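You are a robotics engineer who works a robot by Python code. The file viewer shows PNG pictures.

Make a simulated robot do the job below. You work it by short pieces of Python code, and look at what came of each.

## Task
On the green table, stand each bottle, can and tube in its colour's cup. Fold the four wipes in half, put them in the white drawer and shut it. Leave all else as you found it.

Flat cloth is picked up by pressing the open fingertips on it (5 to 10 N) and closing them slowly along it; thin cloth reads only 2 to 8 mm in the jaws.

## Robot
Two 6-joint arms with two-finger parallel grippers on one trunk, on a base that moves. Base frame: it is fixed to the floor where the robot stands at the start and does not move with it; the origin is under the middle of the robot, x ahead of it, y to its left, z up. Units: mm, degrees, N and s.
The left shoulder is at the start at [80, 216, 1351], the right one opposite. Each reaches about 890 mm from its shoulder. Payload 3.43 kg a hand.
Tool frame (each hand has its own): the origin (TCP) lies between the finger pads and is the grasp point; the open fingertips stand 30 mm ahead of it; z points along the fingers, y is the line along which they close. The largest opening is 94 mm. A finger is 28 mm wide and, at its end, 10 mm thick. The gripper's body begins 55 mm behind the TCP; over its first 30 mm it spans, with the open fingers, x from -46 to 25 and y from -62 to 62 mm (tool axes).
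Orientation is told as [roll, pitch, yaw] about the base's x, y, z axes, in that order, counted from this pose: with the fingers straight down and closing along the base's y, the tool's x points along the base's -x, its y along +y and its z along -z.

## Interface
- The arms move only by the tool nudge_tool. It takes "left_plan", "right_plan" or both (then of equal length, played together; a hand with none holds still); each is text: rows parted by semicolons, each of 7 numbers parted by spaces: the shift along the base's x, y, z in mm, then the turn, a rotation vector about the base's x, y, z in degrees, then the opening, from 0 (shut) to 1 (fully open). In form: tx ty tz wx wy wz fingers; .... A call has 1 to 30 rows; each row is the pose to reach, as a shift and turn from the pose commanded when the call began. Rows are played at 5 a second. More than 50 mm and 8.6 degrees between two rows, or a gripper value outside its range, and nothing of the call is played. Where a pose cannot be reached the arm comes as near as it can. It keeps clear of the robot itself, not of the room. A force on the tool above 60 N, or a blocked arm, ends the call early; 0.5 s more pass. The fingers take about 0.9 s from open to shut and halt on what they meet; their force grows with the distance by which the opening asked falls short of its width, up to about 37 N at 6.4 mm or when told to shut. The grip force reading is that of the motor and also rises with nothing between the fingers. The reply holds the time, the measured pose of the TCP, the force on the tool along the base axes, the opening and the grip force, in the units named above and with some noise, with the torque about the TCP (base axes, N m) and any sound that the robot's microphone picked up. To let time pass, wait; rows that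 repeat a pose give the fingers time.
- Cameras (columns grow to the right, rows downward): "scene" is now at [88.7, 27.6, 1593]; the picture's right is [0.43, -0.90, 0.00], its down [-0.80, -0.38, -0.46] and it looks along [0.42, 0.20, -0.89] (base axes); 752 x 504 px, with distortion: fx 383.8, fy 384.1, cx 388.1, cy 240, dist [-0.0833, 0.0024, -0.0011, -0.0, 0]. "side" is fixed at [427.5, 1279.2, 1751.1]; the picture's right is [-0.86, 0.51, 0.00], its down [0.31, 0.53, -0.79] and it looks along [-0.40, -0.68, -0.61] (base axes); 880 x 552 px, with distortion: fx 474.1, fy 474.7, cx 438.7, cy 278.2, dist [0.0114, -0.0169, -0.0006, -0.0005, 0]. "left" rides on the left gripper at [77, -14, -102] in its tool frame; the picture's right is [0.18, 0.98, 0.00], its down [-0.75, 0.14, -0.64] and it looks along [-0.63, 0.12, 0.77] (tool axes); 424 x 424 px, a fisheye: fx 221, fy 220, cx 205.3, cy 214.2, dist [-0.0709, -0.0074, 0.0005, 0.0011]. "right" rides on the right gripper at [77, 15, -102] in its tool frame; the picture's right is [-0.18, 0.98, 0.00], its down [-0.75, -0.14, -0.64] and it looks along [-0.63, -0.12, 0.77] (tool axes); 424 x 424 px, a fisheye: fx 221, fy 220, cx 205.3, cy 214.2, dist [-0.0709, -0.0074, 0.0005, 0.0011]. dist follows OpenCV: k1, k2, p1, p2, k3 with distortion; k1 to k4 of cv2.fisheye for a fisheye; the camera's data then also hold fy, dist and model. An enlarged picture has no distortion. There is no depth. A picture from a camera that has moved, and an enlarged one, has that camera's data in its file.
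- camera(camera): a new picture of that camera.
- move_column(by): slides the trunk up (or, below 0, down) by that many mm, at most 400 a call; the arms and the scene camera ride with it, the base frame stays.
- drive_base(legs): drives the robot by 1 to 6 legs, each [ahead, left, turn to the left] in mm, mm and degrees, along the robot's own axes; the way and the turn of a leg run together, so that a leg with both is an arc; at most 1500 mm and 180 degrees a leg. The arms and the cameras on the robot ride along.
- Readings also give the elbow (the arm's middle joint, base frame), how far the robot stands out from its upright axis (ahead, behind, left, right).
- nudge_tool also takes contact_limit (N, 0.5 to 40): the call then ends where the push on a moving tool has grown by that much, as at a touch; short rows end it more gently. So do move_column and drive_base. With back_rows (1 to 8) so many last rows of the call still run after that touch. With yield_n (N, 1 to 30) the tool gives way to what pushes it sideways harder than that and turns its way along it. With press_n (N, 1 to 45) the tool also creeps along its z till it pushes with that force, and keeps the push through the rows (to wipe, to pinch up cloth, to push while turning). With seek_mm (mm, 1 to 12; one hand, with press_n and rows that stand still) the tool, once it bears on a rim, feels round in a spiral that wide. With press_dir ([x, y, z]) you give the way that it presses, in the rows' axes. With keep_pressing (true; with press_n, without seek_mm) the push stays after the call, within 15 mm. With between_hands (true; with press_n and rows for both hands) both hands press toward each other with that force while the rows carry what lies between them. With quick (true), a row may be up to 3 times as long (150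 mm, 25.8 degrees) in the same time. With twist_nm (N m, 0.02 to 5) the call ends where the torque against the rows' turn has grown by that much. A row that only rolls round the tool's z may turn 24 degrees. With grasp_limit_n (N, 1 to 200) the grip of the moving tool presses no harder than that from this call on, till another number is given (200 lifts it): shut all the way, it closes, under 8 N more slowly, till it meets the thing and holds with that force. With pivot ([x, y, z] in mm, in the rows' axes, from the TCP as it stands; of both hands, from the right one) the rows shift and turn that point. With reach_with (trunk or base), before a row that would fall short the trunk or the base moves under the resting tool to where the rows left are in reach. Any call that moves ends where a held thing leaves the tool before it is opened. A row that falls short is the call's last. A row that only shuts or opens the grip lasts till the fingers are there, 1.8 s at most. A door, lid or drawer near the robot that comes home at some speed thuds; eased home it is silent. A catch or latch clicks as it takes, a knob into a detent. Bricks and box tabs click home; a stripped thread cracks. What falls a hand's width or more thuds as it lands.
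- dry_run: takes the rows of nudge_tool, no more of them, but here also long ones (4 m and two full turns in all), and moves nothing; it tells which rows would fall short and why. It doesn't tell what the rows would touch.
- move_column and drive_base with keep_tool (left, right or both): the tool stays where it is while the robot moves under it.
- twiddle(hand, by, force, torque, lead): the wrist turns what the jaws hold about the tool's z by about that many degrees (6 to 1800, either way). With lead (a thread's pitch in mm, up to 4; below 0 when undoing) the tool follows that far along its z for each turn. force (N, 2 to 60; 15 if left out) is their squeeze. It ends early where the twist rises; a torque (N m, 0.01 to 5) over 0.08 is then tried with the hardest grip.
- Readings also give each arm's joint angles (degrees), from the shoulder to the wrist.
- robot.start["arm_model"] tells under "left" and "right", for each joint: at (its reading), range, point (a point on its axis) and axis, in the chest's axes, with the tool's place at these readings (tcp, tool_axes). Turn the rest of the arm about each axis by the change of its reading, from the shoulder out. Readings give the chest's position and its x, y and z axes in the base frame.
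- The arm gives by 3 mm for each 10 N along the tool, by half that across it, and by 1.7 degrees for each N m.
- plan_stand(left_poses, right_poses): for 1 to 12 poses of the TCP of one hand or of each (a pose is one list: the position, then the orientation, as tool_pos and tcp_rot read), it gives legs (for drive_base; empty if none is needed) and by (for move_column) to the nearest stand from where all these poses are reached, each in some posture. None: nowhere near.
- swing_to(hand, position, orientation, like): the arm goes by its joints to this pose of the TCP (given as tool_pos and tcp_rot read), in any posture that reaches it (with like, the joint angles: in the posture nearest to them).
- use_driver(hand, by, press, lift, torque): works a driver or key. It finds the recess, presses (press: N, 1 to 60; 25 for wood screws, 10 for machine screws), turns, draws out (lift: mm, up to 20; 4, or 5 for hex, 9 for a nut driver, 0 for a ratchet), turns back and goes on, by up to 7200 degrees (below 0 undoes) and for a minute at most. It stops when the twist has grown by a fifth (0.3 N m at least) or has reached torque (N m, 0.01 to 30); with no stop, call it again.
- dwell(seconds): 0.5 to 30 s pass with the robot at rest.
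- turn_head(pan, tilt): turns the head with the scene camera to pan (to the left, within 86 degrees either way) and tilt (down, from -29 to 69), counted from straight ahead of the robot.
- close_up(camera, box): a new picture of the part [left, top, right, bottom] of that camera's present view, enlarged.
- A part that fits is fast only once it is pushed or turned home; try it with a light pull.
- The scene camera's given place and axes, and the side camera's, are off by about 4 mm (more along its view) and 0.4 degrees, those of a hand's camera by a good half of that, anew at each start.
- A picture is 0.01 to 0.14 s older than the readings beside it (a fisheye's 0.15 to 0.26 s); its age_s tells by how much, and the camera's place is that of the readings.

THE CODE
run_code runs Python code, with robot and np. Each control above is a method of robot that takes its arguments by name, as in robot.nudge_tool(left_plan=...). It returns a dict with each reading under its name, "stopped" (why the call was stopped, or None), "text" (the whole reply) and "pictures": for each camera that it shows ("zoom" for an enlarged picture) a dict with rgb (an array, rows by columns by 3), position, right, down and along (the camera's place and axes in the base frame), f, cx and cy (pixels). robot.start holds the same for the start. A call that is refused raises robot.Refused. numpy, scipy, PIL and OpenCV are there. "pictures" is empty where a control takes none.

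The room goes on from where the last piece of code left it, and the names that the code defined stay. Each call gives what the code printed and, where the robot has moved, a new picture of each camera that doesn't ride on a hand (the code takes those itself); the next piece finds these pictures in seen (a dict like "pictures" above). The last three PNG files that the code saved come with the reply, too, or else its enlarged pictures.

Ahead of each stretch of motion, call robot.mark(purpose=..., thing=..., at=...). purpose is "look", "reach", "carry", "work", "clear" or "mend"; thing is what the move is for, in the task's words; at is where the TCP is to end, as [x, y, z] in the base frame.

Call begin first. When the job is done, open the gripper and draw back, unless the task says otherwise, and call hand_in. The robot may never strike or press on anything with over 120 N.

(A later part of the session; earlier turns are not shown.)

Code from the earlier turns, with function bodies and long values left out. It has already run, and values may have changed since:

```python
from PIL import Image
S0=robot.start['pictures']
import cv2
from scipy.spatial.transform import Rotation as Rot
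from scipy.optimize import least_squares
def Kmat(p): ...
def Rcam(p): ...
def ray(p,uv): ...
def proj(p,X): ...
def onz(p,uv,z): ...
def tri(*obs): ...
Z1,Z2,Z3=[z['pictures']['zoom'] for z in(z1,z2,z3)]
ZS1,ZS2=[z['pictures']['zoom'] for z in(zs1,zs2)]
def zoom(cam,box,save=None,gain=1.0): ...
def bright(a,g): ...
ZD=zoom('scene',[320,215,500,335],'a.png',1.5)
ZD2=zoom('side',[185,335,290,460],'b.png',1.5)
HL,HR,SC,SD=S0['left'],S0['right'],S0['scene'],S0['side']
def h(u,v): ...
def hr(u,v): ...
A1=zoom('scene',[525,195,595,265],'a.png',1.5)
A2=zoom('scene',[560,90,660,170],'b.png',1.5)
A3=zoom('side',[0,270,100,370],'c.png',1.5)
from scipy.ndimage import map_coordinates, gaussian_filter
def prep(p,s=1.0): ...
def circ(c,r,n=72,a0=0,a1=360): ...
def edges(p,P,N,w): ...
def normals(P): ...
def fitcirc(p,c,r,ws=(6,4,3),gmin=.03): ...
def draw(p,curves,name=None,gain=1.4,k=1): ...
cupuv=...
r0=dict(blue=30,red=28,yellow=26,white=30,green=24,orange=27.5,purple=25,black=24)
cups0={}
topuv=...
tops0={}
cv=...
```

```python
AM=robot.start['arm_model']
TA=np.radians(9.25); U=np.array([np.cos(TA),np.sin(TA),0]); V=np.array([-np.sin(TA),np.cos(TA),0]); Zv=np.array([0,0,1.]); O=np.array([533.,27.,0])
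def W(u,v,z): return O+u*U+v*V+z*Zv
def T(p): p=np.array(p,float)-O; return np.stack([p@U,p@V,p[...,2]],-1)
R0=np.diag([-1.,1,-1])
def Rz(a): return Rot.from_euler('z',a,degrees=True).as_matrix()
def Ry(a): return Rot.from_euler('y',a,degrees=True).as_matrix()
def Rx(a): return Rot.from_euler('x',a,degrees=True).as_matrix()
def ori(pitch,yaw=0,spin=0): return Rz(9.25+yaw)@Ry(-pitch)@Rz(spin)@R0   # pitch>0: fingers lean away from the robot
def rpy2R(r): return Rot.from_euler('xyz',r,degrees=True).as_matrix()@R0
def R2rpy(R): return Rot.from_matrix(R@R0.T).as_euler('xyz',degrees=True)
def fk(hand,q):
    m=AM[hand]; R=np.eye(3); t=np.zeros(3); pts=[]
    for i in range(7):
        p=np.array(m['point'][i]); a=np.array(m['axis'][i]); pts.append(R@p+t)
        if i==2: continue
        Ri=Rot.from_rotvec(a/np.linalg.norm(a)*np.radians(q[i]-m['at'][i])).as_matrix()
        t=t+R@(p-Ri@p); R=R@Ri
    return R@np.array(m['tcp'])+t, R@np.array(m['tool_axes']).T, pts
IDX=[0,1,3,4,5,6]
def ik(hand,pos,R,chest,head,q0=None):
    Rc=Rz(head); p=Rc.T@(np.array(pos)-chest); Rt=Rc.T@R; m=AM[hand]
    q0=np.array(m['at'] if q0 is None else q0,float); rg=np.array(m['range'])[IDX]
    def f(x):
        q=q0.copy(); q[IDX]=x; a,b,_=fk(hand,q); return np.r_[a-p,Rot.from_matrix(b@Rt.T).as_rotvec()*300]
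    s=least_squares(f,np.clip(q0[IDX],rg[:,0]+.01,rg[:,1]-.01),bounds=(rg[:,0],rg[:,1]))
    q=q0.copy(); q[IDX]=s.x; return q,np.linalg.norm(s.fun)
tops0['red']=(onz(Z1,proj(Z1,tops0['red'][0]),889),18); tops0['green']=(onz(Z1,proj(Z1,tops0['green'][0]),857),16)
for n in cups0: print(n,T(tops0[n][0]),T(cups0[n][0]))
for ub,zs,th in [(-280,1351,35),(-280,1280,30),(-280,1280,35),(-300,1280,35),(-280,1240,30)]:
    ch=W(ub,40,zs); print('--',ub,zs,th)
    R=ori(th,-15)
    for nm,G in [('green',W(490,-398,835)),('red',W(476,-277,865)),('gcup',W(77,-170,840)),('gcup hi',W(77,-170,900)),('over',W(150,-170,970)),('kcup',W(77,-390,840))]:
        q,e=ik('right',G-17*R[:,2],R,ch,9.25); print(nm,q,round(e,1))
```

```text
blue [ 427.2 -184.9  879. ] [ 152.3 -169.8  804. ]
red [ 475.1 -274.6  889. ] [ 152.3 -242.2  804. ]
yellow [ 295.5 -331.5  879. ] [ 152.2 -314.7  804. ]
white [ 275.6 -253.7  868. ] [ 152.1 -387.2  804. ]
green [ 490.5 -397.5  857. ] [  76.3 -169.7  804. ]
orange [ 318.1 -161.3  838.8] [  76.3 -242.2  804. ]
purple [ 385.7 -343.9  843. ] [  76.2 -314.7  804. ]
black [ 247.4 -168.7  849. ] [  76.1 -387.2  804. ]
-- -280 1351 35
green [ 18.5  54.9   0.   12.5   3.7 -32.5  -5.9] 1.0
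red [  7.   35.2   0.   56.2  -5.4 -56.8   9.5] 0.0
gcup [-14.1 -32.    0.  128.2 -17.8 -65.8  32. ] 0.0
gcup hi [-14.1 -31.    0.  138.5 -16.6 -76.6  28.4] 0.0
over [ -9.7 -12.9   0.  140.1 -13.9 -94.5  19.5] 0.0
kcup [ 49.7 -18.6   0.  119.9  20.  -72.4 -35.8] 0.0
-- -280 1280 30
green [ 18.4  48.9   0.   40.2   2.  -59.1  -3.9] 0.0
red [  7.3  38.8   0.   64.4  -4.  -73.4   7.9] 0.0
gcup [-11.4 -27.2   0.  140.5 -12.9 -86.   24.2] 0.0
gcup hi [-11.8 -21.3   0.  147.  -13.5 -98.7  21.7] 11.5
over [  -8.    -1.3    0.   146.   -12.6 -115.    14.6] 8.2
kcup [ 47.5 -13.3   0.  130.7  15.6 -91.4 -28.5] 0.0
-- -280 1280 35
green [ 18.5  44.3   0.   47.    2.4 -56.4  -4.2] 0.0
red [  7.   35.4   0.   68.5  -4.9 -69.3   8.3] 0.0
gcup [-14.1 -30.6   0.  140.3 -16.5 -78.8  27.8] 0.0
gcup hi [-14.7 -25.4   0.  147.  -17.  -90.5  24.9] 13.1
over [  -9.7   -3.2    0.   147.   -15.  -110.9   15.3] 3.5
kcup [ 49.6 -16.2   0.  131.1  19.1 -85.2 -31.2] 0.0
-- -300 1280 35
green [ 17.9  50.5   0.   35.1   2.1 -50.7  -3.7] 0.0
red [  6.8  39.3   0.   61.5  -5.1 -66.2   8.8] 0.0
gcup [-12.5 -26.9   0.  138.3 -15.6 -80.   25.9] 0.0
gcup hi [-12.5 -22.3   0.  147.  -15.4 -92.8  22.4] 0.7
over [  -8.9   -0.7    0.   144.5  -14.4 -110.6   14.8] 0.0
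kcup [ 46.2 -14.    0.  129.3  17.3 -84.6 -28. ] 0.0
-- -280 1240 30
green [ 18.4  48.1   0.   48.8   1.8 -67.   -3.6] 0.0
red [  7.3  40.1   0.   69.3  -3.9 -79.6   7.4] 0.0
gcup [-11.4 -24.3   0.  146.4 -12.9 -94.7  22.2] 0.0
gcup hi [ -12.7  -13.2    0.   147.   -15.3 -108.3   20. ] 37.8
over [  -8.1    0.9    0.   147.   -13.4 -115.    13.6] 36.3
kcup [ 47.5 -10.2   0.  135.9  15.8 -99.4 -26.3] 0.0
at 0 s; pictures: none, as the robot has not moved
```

```python
from scipy.spatial.transform import Slerp
from scipy.ndimage import gaussian_filter1d
ST=dict(robot.start); GRIP={'left':1.,'right':1.}
def upd(r):
    ST.update({k:v for k,v in r.items() if k not in('pictures',)}); return r
def pose(hand): return np.array(ST[hand+'_tool_pos'],float),rpy2R(ST[hand+'_tcp_rot'])
def status(r=None,hands=('left','right')):
    r=r or ST
    print('t',r.get('time_s'),'stopped:',r.get('stopped'),'chest',T(ST['chest position']))
    for hd in hands:
        print(' ',hd,'uvz',T(r[hd+'_tool_pos']),'rot',r[hd+'_tcp_rot'],'F',r[hd+'_ft_force'],'w',r[hd+'_grip_width'],'gf',r[hd+'_grasp_force'],'q',r[hd+'_joint angles'])
    for l in r.get('text','').split('\n'):
        if any(k in l.lower() for k in('sound','short','heard','thud','click','note','left the')): print('  !',l)
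def plan(keys,v=42,w=7.,rnd=18,ein=2.,eout=3.,start=None):
    """keys: {hand:[(pos,R|None,grip|None),...]} equal length; returns {hand:[(pos,R,g)]} rows"""
    hs=list(keys); K={}
    for hd in hs:
        p,R=pose(hd) if start is None else start[hd][:2]; g=GRIP[hd] if start is None else start[hd][2]; L=[(p,R,g)]
        for k in keys[hd]:
            k=tuple(k)+(None,)*(3-len(k))
            L.append((L[-1][0] if k[0] is None else np.array(k[0],float),L[-1][1] if k[1] is None else k[1],L[-1][2] if k[2] is None else k[2]))
        K[hd]=L
    n=len(K[hs[0]]); c=[0]
    for i in range(1,n):
        c.append(c[-1]+max(1e-3,*[max(np.linalg.norm(K[hd][i][0]-K[hd][i-1][0])/v,np.degrees(Rot.from_matrix(K[hd][i][1]@K[hd][i-1][1].T).magnitude())/w) for hd in hs]))
    c=np.array(c); C=c[-1]; N=max(1,int(np.ceil(C+(ein+eout)/2)))
    tt=np.linspace(0,N,N*40+1); vel=np.minimum(1,np.minimum((tt+.05)/max(ein,1e-3),(N-tt+.05)/max(eout,1e-3))); s=np.r_[0,np.cumsum((vel[1:]+vel[:-1])/2)]; s=(s/s[-1]*C)[40::40]
    sd=np.linspace(0,C,600); out={}
    for hd in hs:
        P=np.array([np.interp(sd,c,[k[0][j] for k in K[hd]]) for j in range(3)]).T
        if rnd>0 and n>2:
            sg=min(rnd/v/C*600,150); m=599
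            Pe=np.r_[2*P[0]-P[m:0:-1],P,2*P[-1]-P[-2::-1]]; P=gaussian_filter1d(Pe,sg,axis=0,mode='nearest')[m:m+600]
        sl=Slerp(c,Rot.from_matrix([k[1] for k in K[hd]]))
        out[hd]=[(np.array([np.interp(x,sd,P[:,j]) for j in range(3)]),sl(min(x,C)).as_matrix(),float(np.interp(x,c,[k[2] for k in K[hd]]))) for x in s]
    return out
def rowtext(hd,rows):
    p0,Rs=pose(hd)
    return '; '.join(' '.join('%.2f'%x for x in np.r_[p-p0,np.degrees(Rot.from_matrix(R@Rs.T).as_rotvec())])+' %.3f'%np.clip(g,0,1) for p,R,g in rows)
def play(rows,quiet=False,**kw):
    r=upd(robot.nudge_tool(**{hd+'_plan':rowtext(hd,rows[hd]) for hd in rows},**kw))
    for hd in rows: GRIP[hd]=rows[hd][-1][2]
    if not quiet: status(r,tuple(rows))
    return r
def dry(rows):
    r=robot.dry_run(**{hd+'_plan':rowtext(hd,rows[hd]) for hd in rows}); print(r['text'])
def mark(purpose,thing,at): robot.mark(purpose=purpose,thing=thing,at=[float(round(x,1)) for x in at])
def cam(c): return robot.camera(camera=c)['pictures'][c]
def savep(p,name,gain=1.3,k=2,flip=False):
    im=cv2.resize(bright(p['rgb'],gain),None,fx=k,fy=k,interpolation=cv2.INTER_CUBIC)
    Image.fromarray(im[::-1,::-1] if flip else im).save(name)
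RB=ori(35,-12)
rows=plan({'right':[((430,-205,935),Rz(-9.25)@RB,0.6)]})
dry(rows)
mark('reach','black tube',W(150,-155,935))
r=play(rows)
print(r['text'])
HR1=cam('right'); savep(HR1,'a.png',flip=True)
```

```text
every row is in reach
t 2.0 stopped: None chest [-530.1   59.1 1351.1]
  right uvz [-138.7 -212.4  935.5] rot [-0.1, -35.1, -12.1] F [0.8, 1.7, -1.2] w 58.1 gf 0.1 q [-8.7, -15.7, 0.0, 132.7, -12.0, -83.9, 18.6]
time_s: 2.0
left_tool_pos: [398.4, 329.0, 878.7]
left_tcp_rot: [0.0, 0.0, -0.1]
left_ft_force: [0.2, 0.2, -0.3]
left_moment: [-0.07, 0.05, 0.01]
left_grip_width: 94.1
left_grasp_force: 0.1
left_joint angles: [19.6, -0.7, 0.0, 114.7, 0.0, -114.0, -19.7]
left_elbow: [111.0, 227.0, 988.0]
right_tool_pos: [430.2, -204.9, 935.5]
right_tcp_rot: [-0.1, -35.1, -12.1]
right_ft_force: [0.8, 1.7, -1.2]
right_moment: [-0.25, 0.17, -0.14]
right_grip_width: 58.1
right_grasp_force: 0.1
right_joint angles: [-8.7, -15.7, 0.0, 132.7, -12.0, -83.9, 18.6]
right_elbow: [18.0, -225.0, 992.0]
right joints allow a turn about the tool's z of: [150.0, -190.0]
trunk travel left (down, up): [-683.0, 157.0]
robot x, y, heading: [-1.3, -3.3, 0.3]
stands out: [470.0, 330.0, 390.0, 300.0]
chest position: [0.3, 0.1, 1351.1]
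chest axes: [[1.0, 0.0, -0.0002], [0.0, 1.0, -0.0001], [0.0002, 0.0001, 1.0]]
head pan, tilt: [25.2, 62.3]
at 2 s; pictures: scene, side, a.png
```

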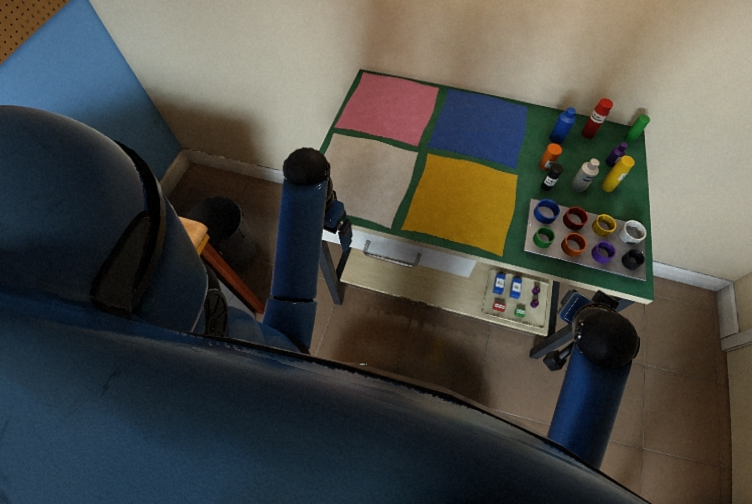

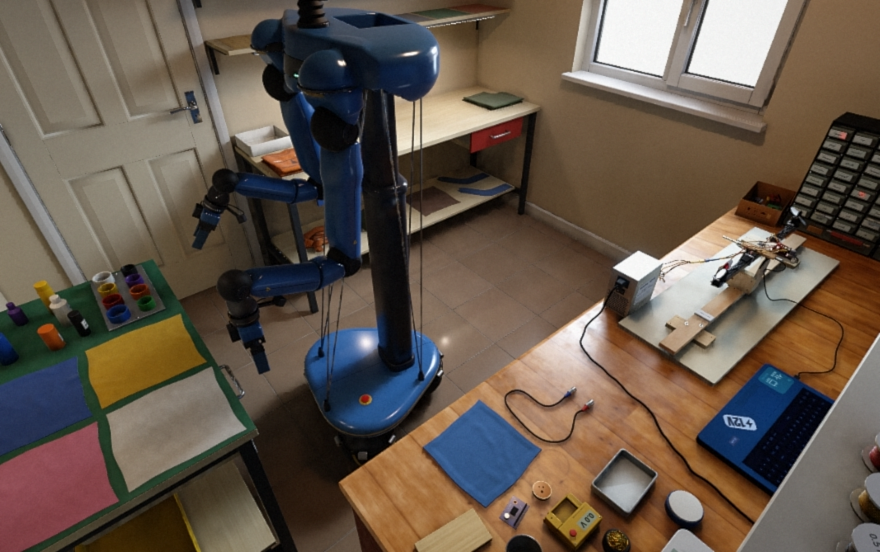

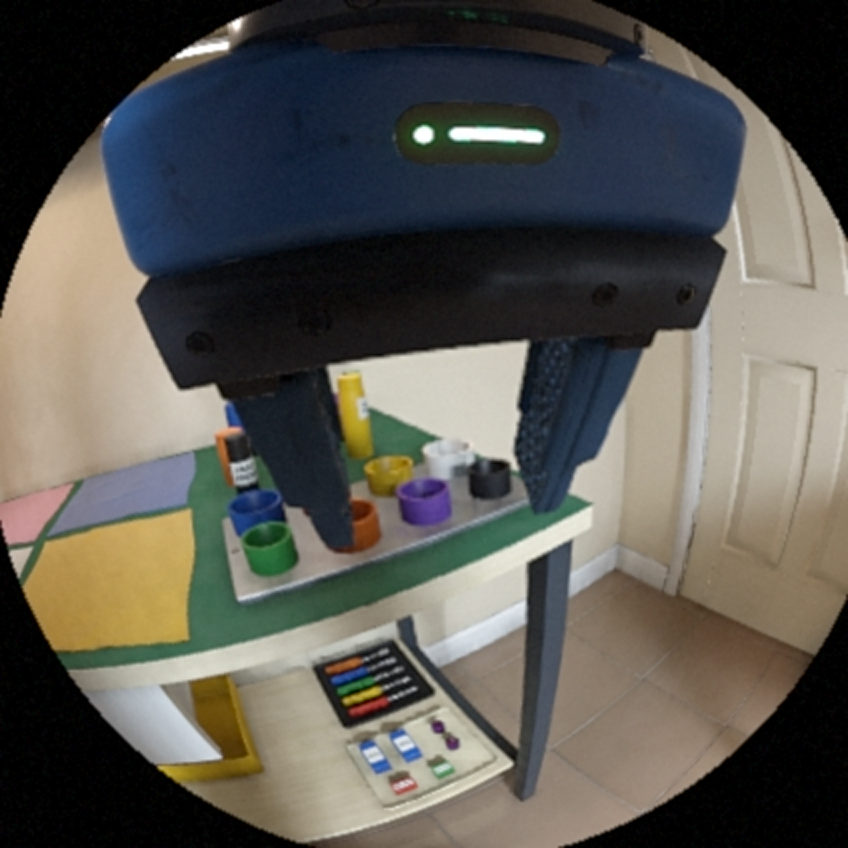

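```python
HR1z=zoom('right',[150,110,330,250])
ZW0=zoom('scene',[325,60,535,265])
mark('reach','black tube',W(120,-215,935))
r=upd(robot.drive_base(legs=[[258,17,9.25]])); status(r); print(r['robot x, y, heading'],r['chest axes'])
r=upd(robot.turn_head(pan=-18,tilt=58))
HR2=cam('right'); savep(HR2,'a.png',flip=True); savep(HR1z,'b.png',flip=True)
```

```text
t 4.8 stopped: None chest [-276.5   54.6 1351.1]
  left uvz [122.5 383.  879.2] rot [0.0, -0.1, 9.1] F [1.9, 0.2, -0.9] w 94.1 gf 0.0 q [19.6, -0.7, 0.0, 114.7, 0.0, -114.0, -19.7]
  right uvz [ 153.4 -150.8  935.3] rot [-0.1, -35.1, -3.0] F [0.7, 0.5, -0.4] w 58.1 gf 0.0 q [-8.7, -15.7, 0.0, 132.6, -12.0, -83.8, 18.6]
[250.9, 37.8, 9.3] [[0.9872, 0.1592, 0.0008], [-0.1592, 0.9872, 0.0002], [-0.0007, -0.0003, 1.0]]
at 6 s; pictures: scene, side, a.png, b.png
```

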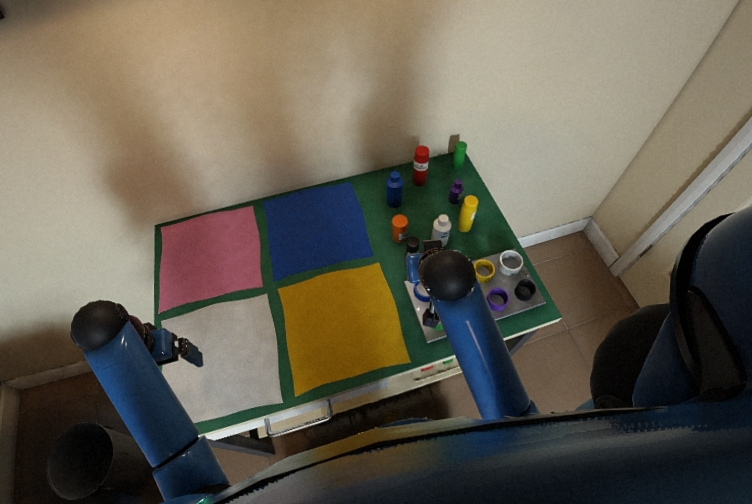

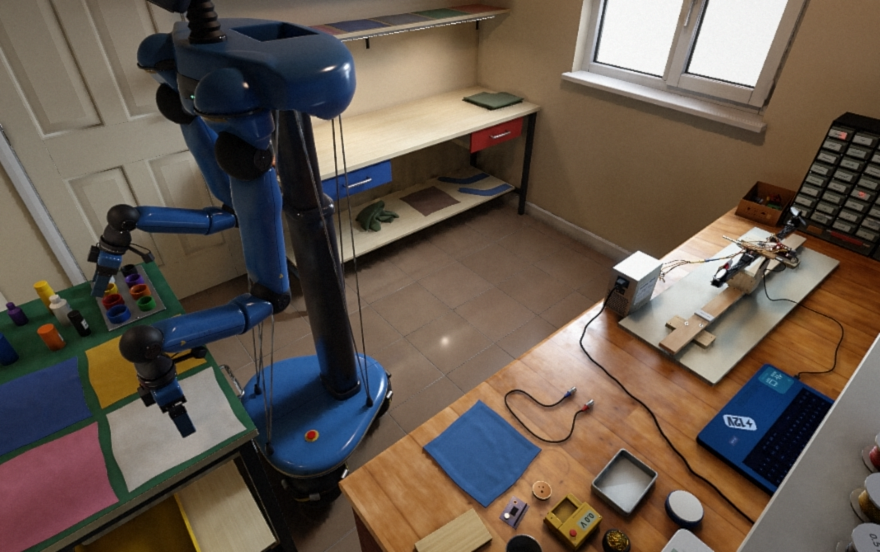

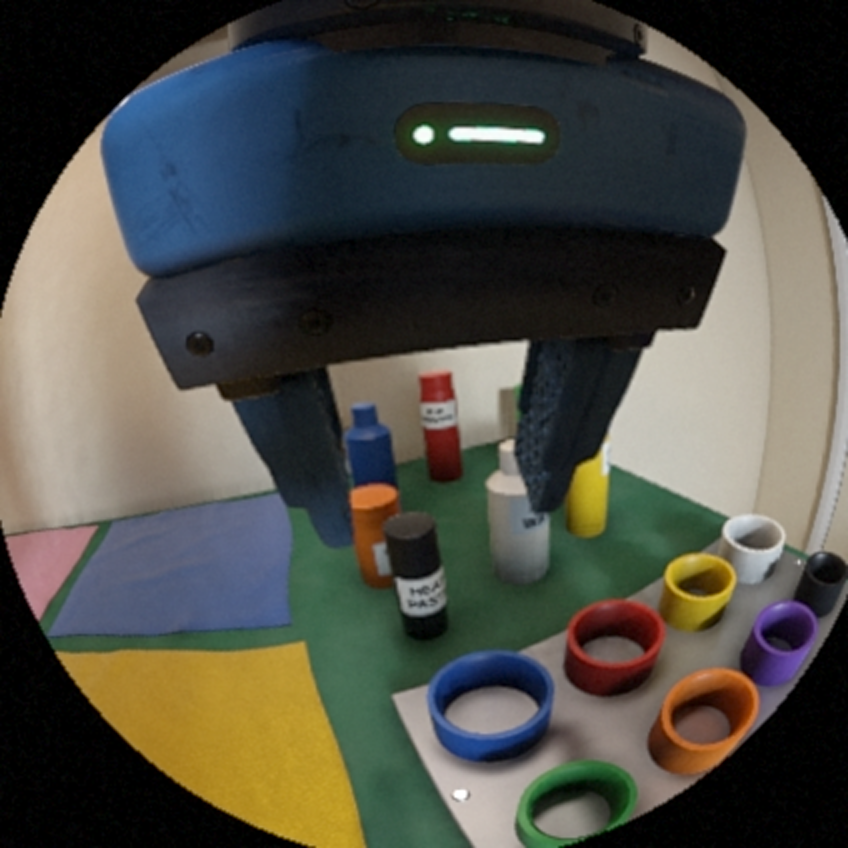

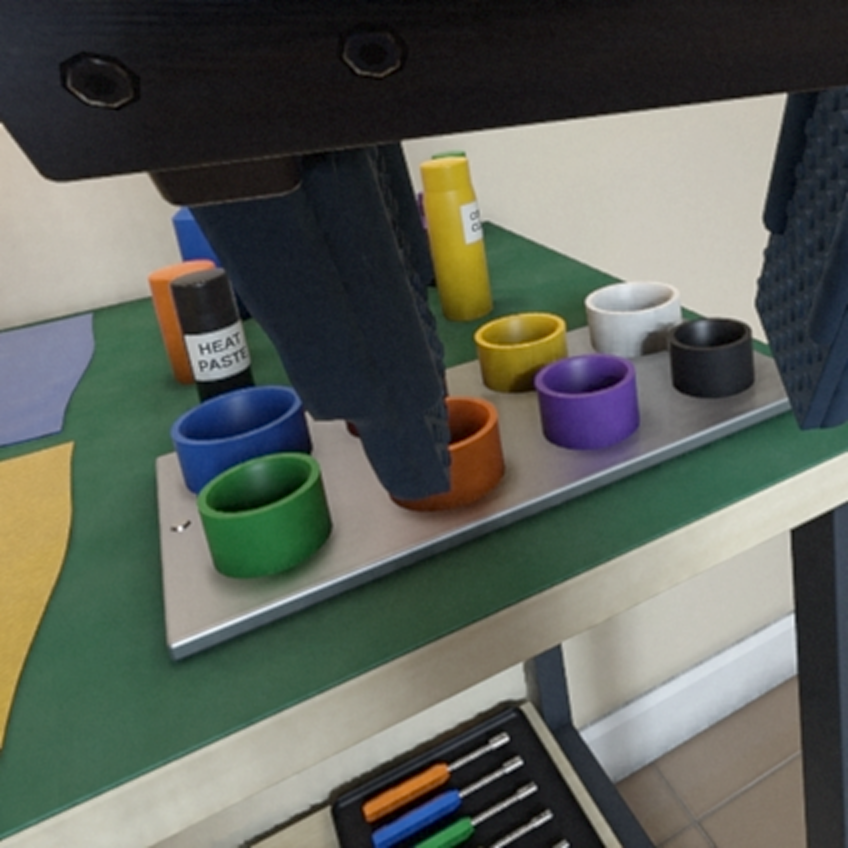

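```python
B1=zoom('scene',[375,135,505,255]); B2=zoom('scene',[400,235,550,345])
H2a=zoom('right',[60,10,220,110]); H2b=zoom('right',[5,60,120,175]); H2c=zoom('right',[120,95,260,245])
def cupfit(p,n,c0=None,ws=(9,5,3)):
    co,ro,ri=cups0[n]; c=np.array(co if c0 is None else c0,float)
    # rigid search of both rim circles for the strongest edge response
    F=prep(p); G=np.sqrt((np.gradient(F,axis=0)**2+np.gradient(F,axis=1)**2).sum(-1))
    best=(-1,None)
    for dx in np.arange(-12,12.1,1):
        for dy in np.arange(-12,12.1,1):
            cc=c+[dx,dy,0]; P=proj(p,np.r_[circ(cc,ro,40),circ(cc,ri,40)]); s=np.sqrt(map_coordinates(G,[P[:,1],P[:,0]],order=1)).mean()
            if s>best[0]: best=(s,cc)
    c=best[1]
    for w in (2.5,2,1.5):
        X=[];rr=[]
        for r in(ro,ri):
            P=proj(p,circ(c,r)); E,g,ok=edges(p,P,normals(P),w); ok&=g>.03
            if ok.sum()<3: return None
            X.append(onz(p,E[ok],c[2])); rr+=[r]*ok.sum()
        X=np.concatenate(X); rr=np.array(rr)
        s=least_squares(lambda q:np.hypot(X[:,0]-q[0],X[:,1]-q[1])-rr*q[2],[c[0],c[1],1.],loss='cauchy',f_scale=.3); c[:2]=s.x[:2]
    return c,s.x[2],np.median(abs(s.fun)),len(X)
OBS=[]  # (camera, picture, feature, uv)
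for n in cups0: OBS.append(('scene',Z2,'c'+n,proj(Z2,cups0[n][0])))
for n in tops0: OBS.append(('scene',Z1,'t'+n,proj(Z1,tops0[n][0])))
ims=[]
for cn,p,names in [('scene',B2,['yellow','white','purple','black']),('right',HR1z,['green','purple','black','yellow','white']),('right',H2a,['blue','red','green','orange']),('right',H2b,['yellow','white','purple']),('side',ZS1,list(cups0))]:
    cv=[]
    for n in names:
        o=cupfit(p,n)
        if o is None: print(cn,n,'none'); continue
        print(cn,n,o[0]-cups0[n][0],'scale %.3f err %.2f n %d'%o[1:]); cv+=[circ(o[0],cups0[n][1],24),circ(o[0],cups0[n][2],24)]
        OBS.append((cn,p,'c'+n,proj(p,o[0])))
    ims.append(draw(p,cv,k=1))
Image.fromarray(cv2.resize(np.concatenate(ims[1:4],1),None,fx=1.5,fy=1.5)).save('a.png')
savep(B1,'b.png'); savep(H2c,'c.png')
```

```text
scene yellow [-3.7  4.1  0. ] scale 0.999 err 0.12 n 123
scene white [-3.9  4.3  0. ] scale 0.999 err 0.12 n 129
scene purple [-3.9  4.1  0. ] scale 1.000 err 0.12 n 136
scene black [-4.1  4.2  0. ] scale 1.001 err 0.13 n 127
right green [-12.9   3.7   0. ] scale 0.984 err 0.35 n 32
right purple [18.9  8.2  0. ] scale 0.968 err 0.90 n 43
right black [ 12.1 -12.2   0. ] scale 1.011 err 0.94 n 50
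right yellow [-7.4  8.   0. ] scale 0.994 err 1.01 n 79
right white [-3.5  3.2  0. ] scale 1.015 err 0.98 n 75
right blue [4.8 6.3 0. ] scale 1.037 err 0.19 n 47
right red [6.8 3.2 0. ] scale 0.993 err 0.44 n 82
right green [-0.4  4.9  0. ] scale 1.012 err 0.16 n 72
right orange [-0.9  0.7  0. ] scale 0.994 err 0.29 n 88
right yellow [ 7.6 -1.9  0. ] scale 0.996 err 0.78 n 94
right white [ 7.4 -4.   0. ] scale 0.988 err 0.93 n 100
right purple [ 1.1 -2.   0. ] scale 1.041 err 0.23 n 48
side blue [ 8.2 -7.   0. ] scale 1.008 err 0.22 n 123
side red [ 8.3 -7.3  0. ] scale 1.006 err 0.21 n 127
side yellow [ 8.4 -7.5  0. ] scale 1.008 err 0.19 n 118
side white [ 8.5 -7.7  0. ] scale 1.005 err 0.19 n 109
side green [ 7.4 -7.2  0. ] scale 1.005 err 0.23 n 121
side orange [ 7.5 -7.5  0. ] scale 1.007 err 0.19 n 115
side purple [ 7.7 -7.6  0. ] scale 1.004 err 0.19 n 109
side black [ 7.8 -7.3  0. ] scale 1.000 err 0.22 n 99
at 6 s; pictures: a.png, b.png, c.png
```

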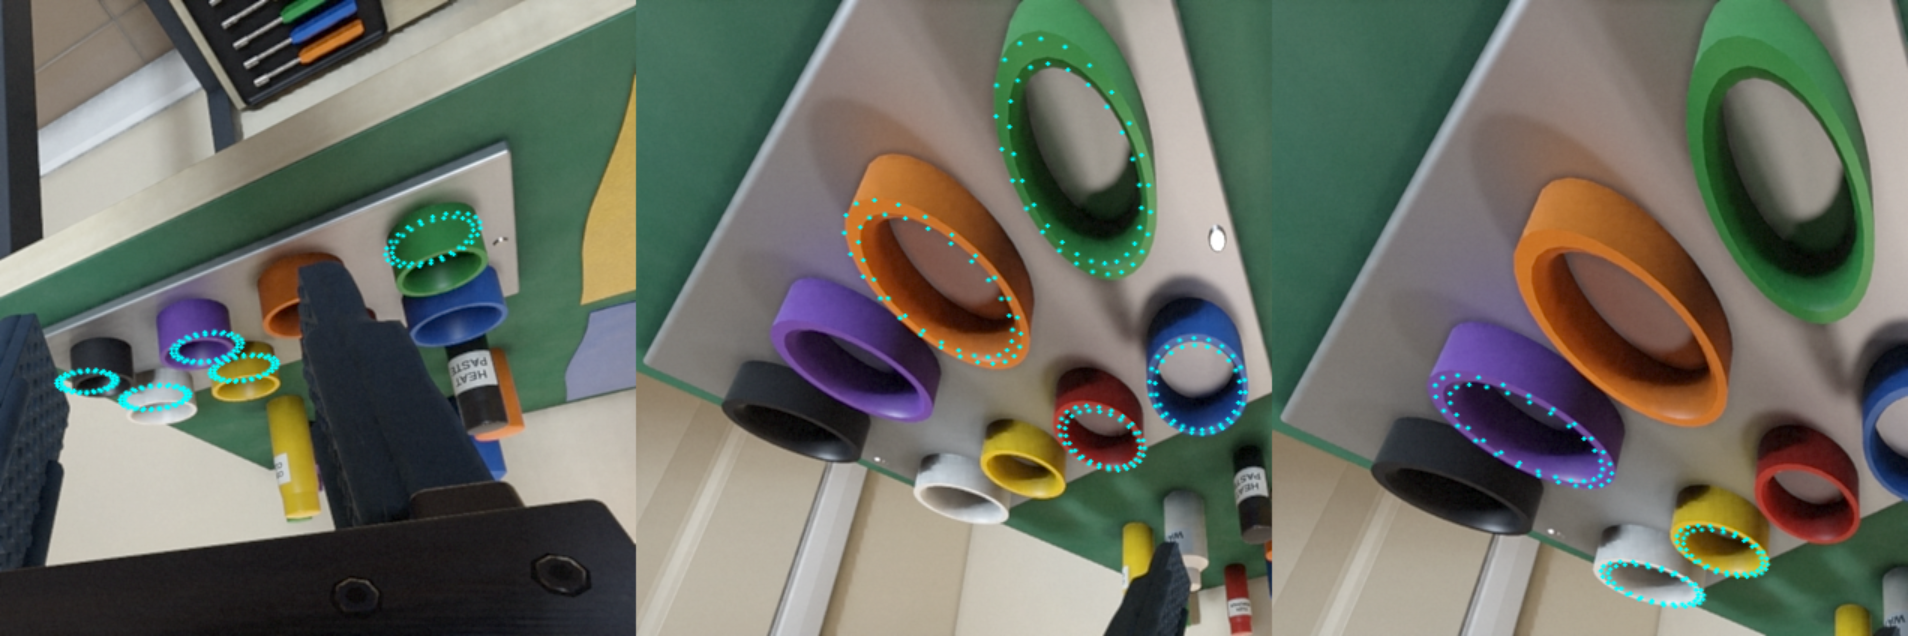

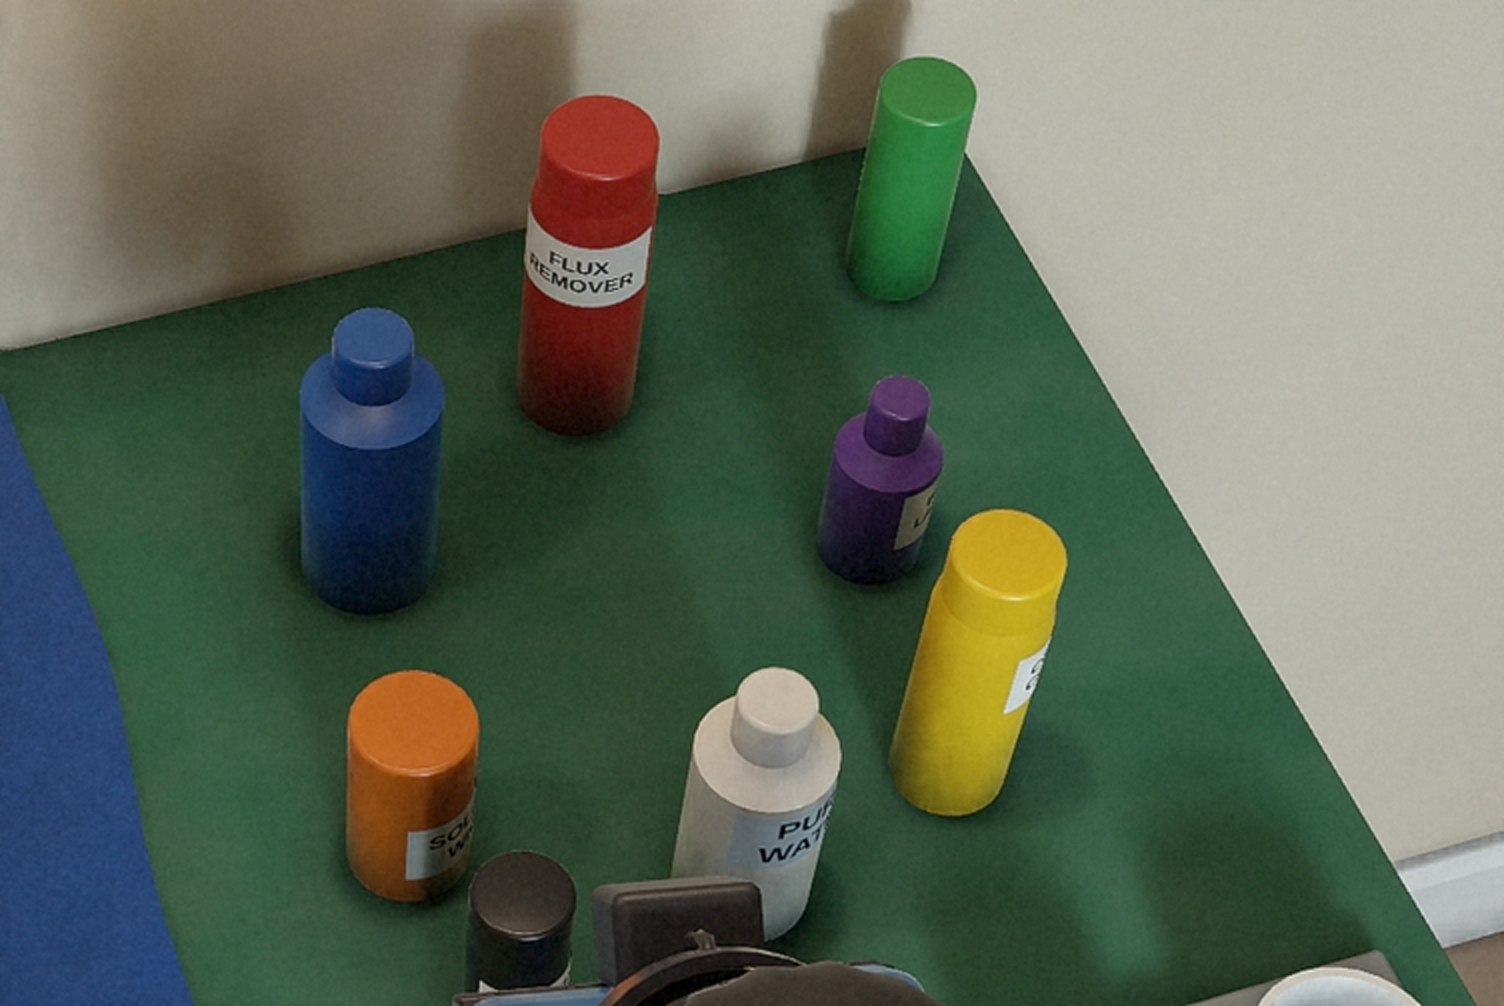

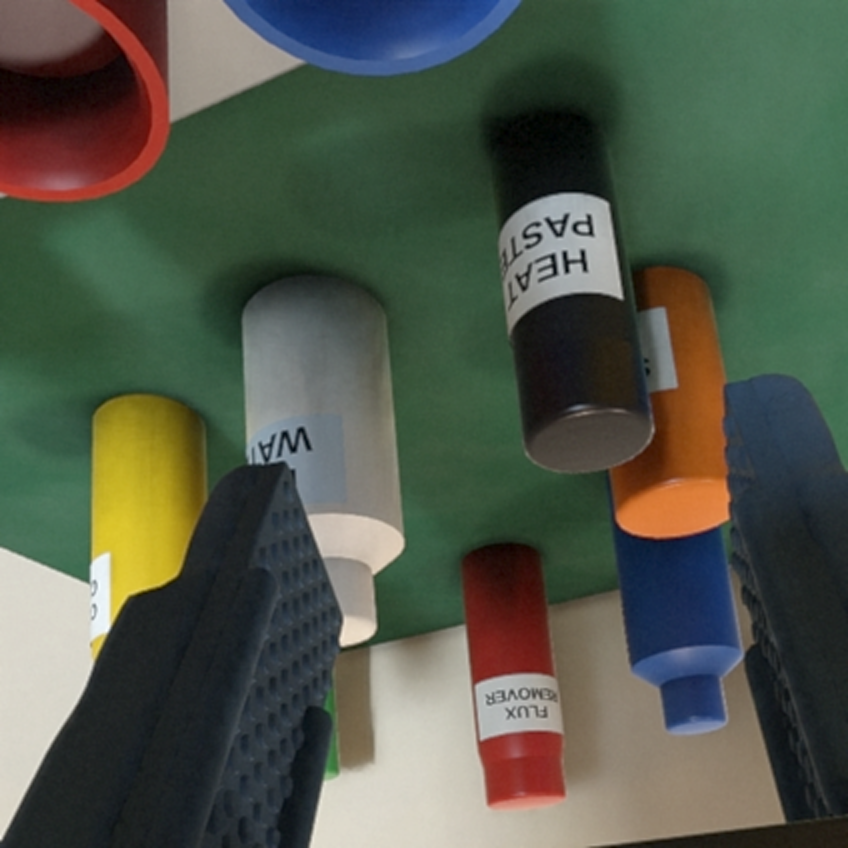

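```python
OBS=[o for o in OBS if o[0]!='right']
def sc(u,v,k): return np.array([(u+.5)/k-.5,(v+.5)/k-.5])
for n,uv in dict(green=(443,270),blue=(458,323),purple=(199,364),black=(101,391),yellow=(247,388),white=(163,413)).items(): OBS.append(('right',HR1z,'c'+n,sc(*uv,1.5)))
for n,uv in dict(orange=(946,297),purple=(857,369),black=(800,434),blue=(1196,391),red=(1101,439),yellow=(1025,473),white=(961,502)).items(): OBS.append(('right',H2a,'c'+n,sc(uv[0]-636,uv[1],1.5)))
for n,uv in dict(black=(588,440),orange=(675,508),red=(526,801),blue=(696,725)).items(): OBS.append(('right',H2c,'t'+n,sc(*uv,2)))
for n,uv in dict(red=(600,137),green=(927,91),blue=(373,338),purple=(900,398),yellow=(1008,555),white=(777,701),orange=(414,721),black=(522,894)).items():
    c,r,e,k=fitcirc(B1,onz(B1,sc(*uv,2),tops0[n][0][2]),tops0[n][1],(4,3,2)); OBS.append(('scene',B1,'t'+n,proj(B1,c)))
for n,uv in dict(orange=(239,381),black=(366,312),white=(278,238),yellow=(214,178),purple=(71,270)).items():
    c,r,e,k=fitcirc(ZS1,onz(ZS1,uv,tops0[n][0][2]),tops0[n][1],(4,3,2)); OBS.append(('side',ZS1,'t'+n,proj(ZS1,c)))
CAL={c:np.zeros(6) for c in('scene','side','right','left')}
def cor(cn,p,x=None):
    x=CAL[cn] if x is None else x; R=Rcam(p); Rn=Rot.from_rotvec(np.radians(x[3:])).as_matrix().T@R
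    q=dict(p); q['position']=np.array(p['position'])+x[:3]@R; q['right'],q['down'],q['along']=Rn; return q
SIG={'scene':np.array([3,3,5,.3,.3,.3]),'side':np.array([3,3,5,.3,.3,.3]),'right':np.array([1.7,1.7,2.5,.17,.17,.17]),'left':np.array([1.7,1.7,2.5,.17,.17,.17])}
def BA(OBS,verbose=True):
    names=sorted({o[2] for o in OBS}); names=[n for n in names if sum(o[2]==n for o in OBS)>1]; ob=[o for o in OBS if o[2] in names]
    X0=np.array([tri(*[(o[1],o[3]) for o in ob if o[2]==n])[0] for n in names]); cs=list(CAL)
    pics=[]; 
    for o in ob:
        if not any(np.allclose(o[1]['position'],q) for q in pics): pics.append(np.array(o[1]['position']))
    pre=[(cs.index(o[0]),Rcam(o[1]),np.array(o[1]['position']),Rcam(o[1])@ray(o[1],o[3]),names.index(o[2]),[np.allclose(o[1]['position'],q) for q in pics].index(True),(o[4] if len(o)>4 else .4)) for o in ob]
    nP=len(pics)
    def f(x,full=False):
        C=x[:24].reshape(4,6); D=x[24:24+3*nP].reshape(-1,3); X=x[24+3*nP:].reshape(-1,3); RR=Rot.from_rotvec(np.radians(C[:,3:])).as_matrix(); res=[]
        for ci,R,pos,dc,ni,pi,sg in pre:
            d=R.T@(RR[ci]@dc); e=X[ni]-(pos+C[ci,:3]@R+D[pi]); res.append((e-d*(d@e))/(1 if full else sg))
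        if full: return res
        cz=np.array([X[i,2] for i,n in enumerate(names) if n[0]=='c'])
        return np.r_[np.ravel(res),np.ravel([C[i]/SIG[c] for i,c in enumerate(cs)]),D.ravel()/.5,(cz-cz.mean())/.1]
    s=least_squares(f,np.r_[np.zeros(24+3*nP),X0.ravel()])
    for i,c in enumerate(cs): CAL[c]=s.x[6*i:6*i+6]
    X=dict(zip(names,s.x[24+3*nP:].reshape(-1,3)))
    if verbose:
        for c in cs: print(c,np.round(CAL[c],2).tolist())
        print('shifts',np.round(s.x[24:24+3*nP].reshape(-1,3),1).tolist())
        res=f(s.x,True); print('res',[(o[0][:2],o[2],round(np.linalg.norm(e),1)) for o,e in zip(ob,res) if np.linalg.norm(e)>.7],'rms',np.sqrt(np.mean(np.square(res))*3))
        for n in names: print(n,T(X[n]))
    return X
X=BA(OBS)
```

```text
scene [0.15, 0.95, -0.24, 0.34, -0.23, -0.18]
side [0.39, -1.03, 4.53, 0.08, 0.13, -0.1]
right [0.02, 0.77, 3.28, 0.65, 0.16, -0.09]
left [-0.0, -0.0, 0.0, -0.0, 0.0, -0.0]
shifts [[0.0, 0.3, 0.2], [-0.2, -0.2, -0.2], [-0.0, -0.0, -0.0], [0.1, 0.5, -1.7], [0.1, -0.5, 1.7]]
res [('sc', 'cblack', np.float64(0.8)), ('ri', 'cgreen', np.float64(1.4)), ('ri', 'cblue', np.float64(2.1)), ('ri', 'cpurple', np.float64(4.7)), ('ri', 'cblack', np.float64(2.3)), ('ri', 'cyellow', np.float64(1.0)), ('ri', 'cwhite', np.float64(1.2)), ('ri', 'corange', np.float64(0.7)), ('ri', 'cpurple', np.float64(2.3)), ('ri', 'cblack', np.float64(1.1)), ('ri', 'cblue', np.float64(0.9)), ('ri', 'cred', np.float64(0.8)), ('ri', 'cyellow', np.float64(1.1)), ('ri', 'cwhite', np.float64(1.5)), ('ri', 'torange', np.float64(0.8))] rms 0.9680058709322928
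cblack [  76.2 -378.   813.1]
cblue [ 151.3 -162.3  813. ]
cgreen [  75.4 -161.9  813. ]
corange [  75.8 -234.5  813.1]
cpurple [  75.9 -305.3  813.3]
cred [ 151.9 -233.7  813.1]
cwhite [ 151.  -376.5  813. ]
cyellow [ 151.3 -304.9  813. ]
tblack [ 245.9 -160.6  858.5]
tblue [ 426.7 -177.   886.3]
tgreen [ 494.3 -389.8  861. ]
torange [ 316.6 -153.8  847.5]
tpurple [ 383.2 -333.6  852.5]
tred [ 475.7 -266.3  895.2]
twhite [ 273.  -244.7  877.6]
tyellow [ 293.9 -322.2  887.3]
at 6 s; pictures: none, as the robot has not moved
```

```python
def cupfit2(p,n,c,span=5):
    co,ro,ri=cups0[n]; ro*=.99; ri*=.99; c=np.array(c,float)
    F=prep(p,.8); gy,gx=np.gradient(F,axis=0),np.gradient(F,axis=1)
    def score(cc):
        s=0
        for r in(ro,ri):
            P=proj(p,circ(cc,r,60)); N=normals(P)
            g=np.stack([map_coordinates(gx[...,k],[P[:,1],P[:,0]],order=1)*N[:,0]+map_coordinates(gy[...,k],[P[:,1],P[:,0]],order=1)*N[:,1] for k in range(3)],-1)
            s+=np.sqrt(np.linalg.norm(g,axis=1)).mean()
        return s
    for sp,st in[(span,1.),(1,.2)]:
        c=max(((score(c+[dx,dy,0]),tuple(c+[dx,dy,0])) for dx in np.arange(-sp,sp+.01,st) for dy in np.arange(-sp,sp+.01,st)))[1]; c=np.array(c)
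    return c
for it in range(2):
    OB2=[o for o in OBS if not(o[0]=='right' and o[2][0]=='c')]; ims=[]
    for p,names in [(HR1z,['green','purple','black','yellow','white']),(H2a,['blue','red','green','orange','purple','yellow','white']),(H2b,['yellow','white','purple','orange','red','black'])]:
        prep(p,.8); pc=cor('right',p); cv=[]
        for n in names:
            c=cupfit2(pc,n,X['c'+n],7 if it==0 else 3); OB2.append(('right',p,'c'+n,proj(pc,c))); cv+=[circ(c,cups0[n][1],16),circ(c,cups0[n][2],16)]
        ims.append(draw(pc,cv,k=1.5))
    X=BA(OB2,it==1)
OBS=OB2
Image.fromarray(np.concatenate(ims,1)).save('a.png')
```

```text
scene [0.08, 0.48, 0.57, 0.33, -0.17, -0.2]
side [0.11, -0.72, 3.38, 0.21, 0.15, -0.2]
right [-0.84, 0.53, 0.95, 0.38, 0.19, -0.11]
left [-0.0, 0.0, 0.0, -0.0, -0.0, 0.0]
shifts [[0.1, 0.2, 0.1], [-0.1, -0.1, -0.1], [-0.0, -0.0, -0.0], [0.4, -0.5, 0.7], [-0.3, 0.4, -0.6]]
res [('ri', 'cyellow', np.float64(1.0)), ('ri', 'cwhite', np.float64(0.9))] rms 0.2927065505741349
cblack [  75.5 -377.4  814.6]
cblue [ 150.9 -162.3  814.6]
cgreen [  75.3 -162.5  814.6]
corange [  75.3 -234.1  814.6]
cpurple [  75.5 -305.6  814.7]
cred [ 151.  -233.8  814.6]
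cwhite [ 151.3 -376.7  814.7]
cyellow [ 151.2 -305.7  814.6]
tblack [ 245.9 -161.3  858.6]
tblue [ 426.2 -177.4  887.1]
tgreen [ 492.8 -389.6  862.8]
torange [ 316.5 -154.5  847.7]
tpurple [ 383.2 -334.2  852.9]
tred [ 474.5 -266.5  896.5]
twhite [ 272.9 -245.2  878.3]
tyellow [ 293.8 -322.6  888. ]
at 6 s; pictures: a.png
```

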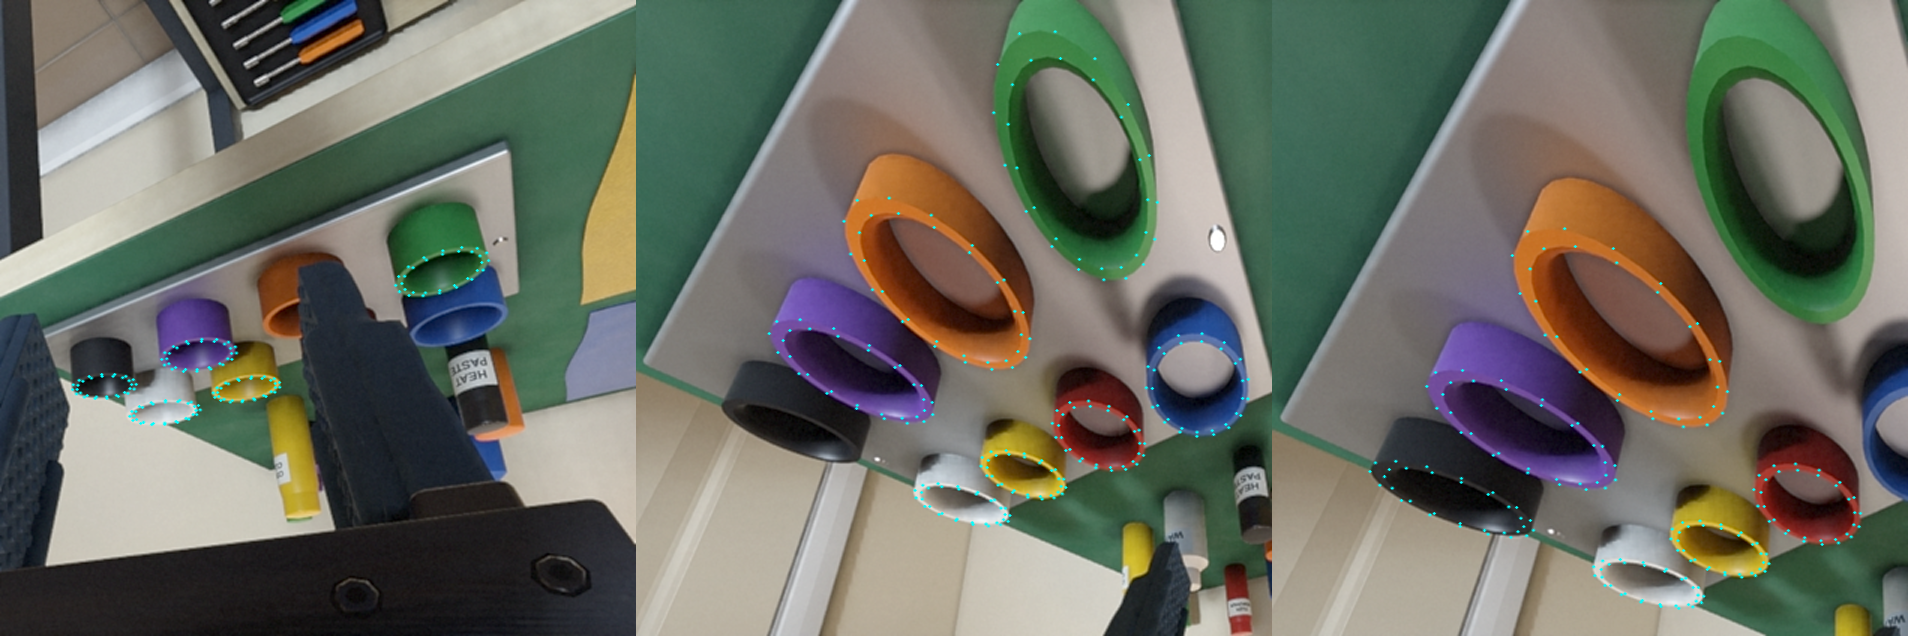

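```python
cS=lambda p:cor('scene',p); cD=lambda p:cor('side',p); cR=lambda p:cor('right',p); cL=lambda p:cor('left',p)
for n,a,b in [('yel far right',(Z3,(534,218)),(ZS2,(218,109))),('yel near right',(Z3,(503,366)),(ZS2,(423,29))),('yel near left',(Z3,(320,318)),(ZS2,(479,132))),('wh far left',(Z3,(197,142)),(ZS2,(311,412))),('plate far left',(Z2,(79,71)),(ZS1,(531,388))),('plate near right',(Z2,(649,456)),(ZS1,(677,89)))]:
    x,e=tri((cS(a[0]),a[1]),(cD(b[0]),b[1])); print(n,T(x),e)
Hf=zoom('right',[130,135,265,215]); p0,Rr=pose('right'); w=ST['right_grip_width']
cv=[[p0+Rr@np.array([x,s*w/2,z]) for x in(-14,-7,0,7,14) for z in(30,15,0)] for s in(-1,1)]
draw(cR(Hf),cv,'a.png',gain=2,k=2.5)
body=dict(black=(14.5,78),orange=(18.5,67),white=(20.5,72),yellow=(17.5,87),purple=(16.5,50),blue=(21.5,80),red=(19.5,95),green=(15.5,82))
cv=[]
for n,(r,hh) in body.items():
    c=X['t'+n]; cv+=[circ([c[0],c[1],781],r,20),circ([c[0],c[1],781+hh],r,20)]
draw(cS(B1),cv,'b.png',k=2)
```

```text
yel far right [258.8 -83.1 781.5] [0.8 0.8]
yel near right [  7.4 -74.2 783.2] [0.8 0.8]
yel near left [ 12.1 171.1 781. ] [0.3 0.3]
wh far left [263.4 438.  779.9] [0.2 0.2]
plate far left [ 189.2 -123.8  787. ] [0. 0.]
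plate near right [  35.8 -415.3  788.2] [1.3 1.3]
at 6 s; pictures: a.png, b.png
```

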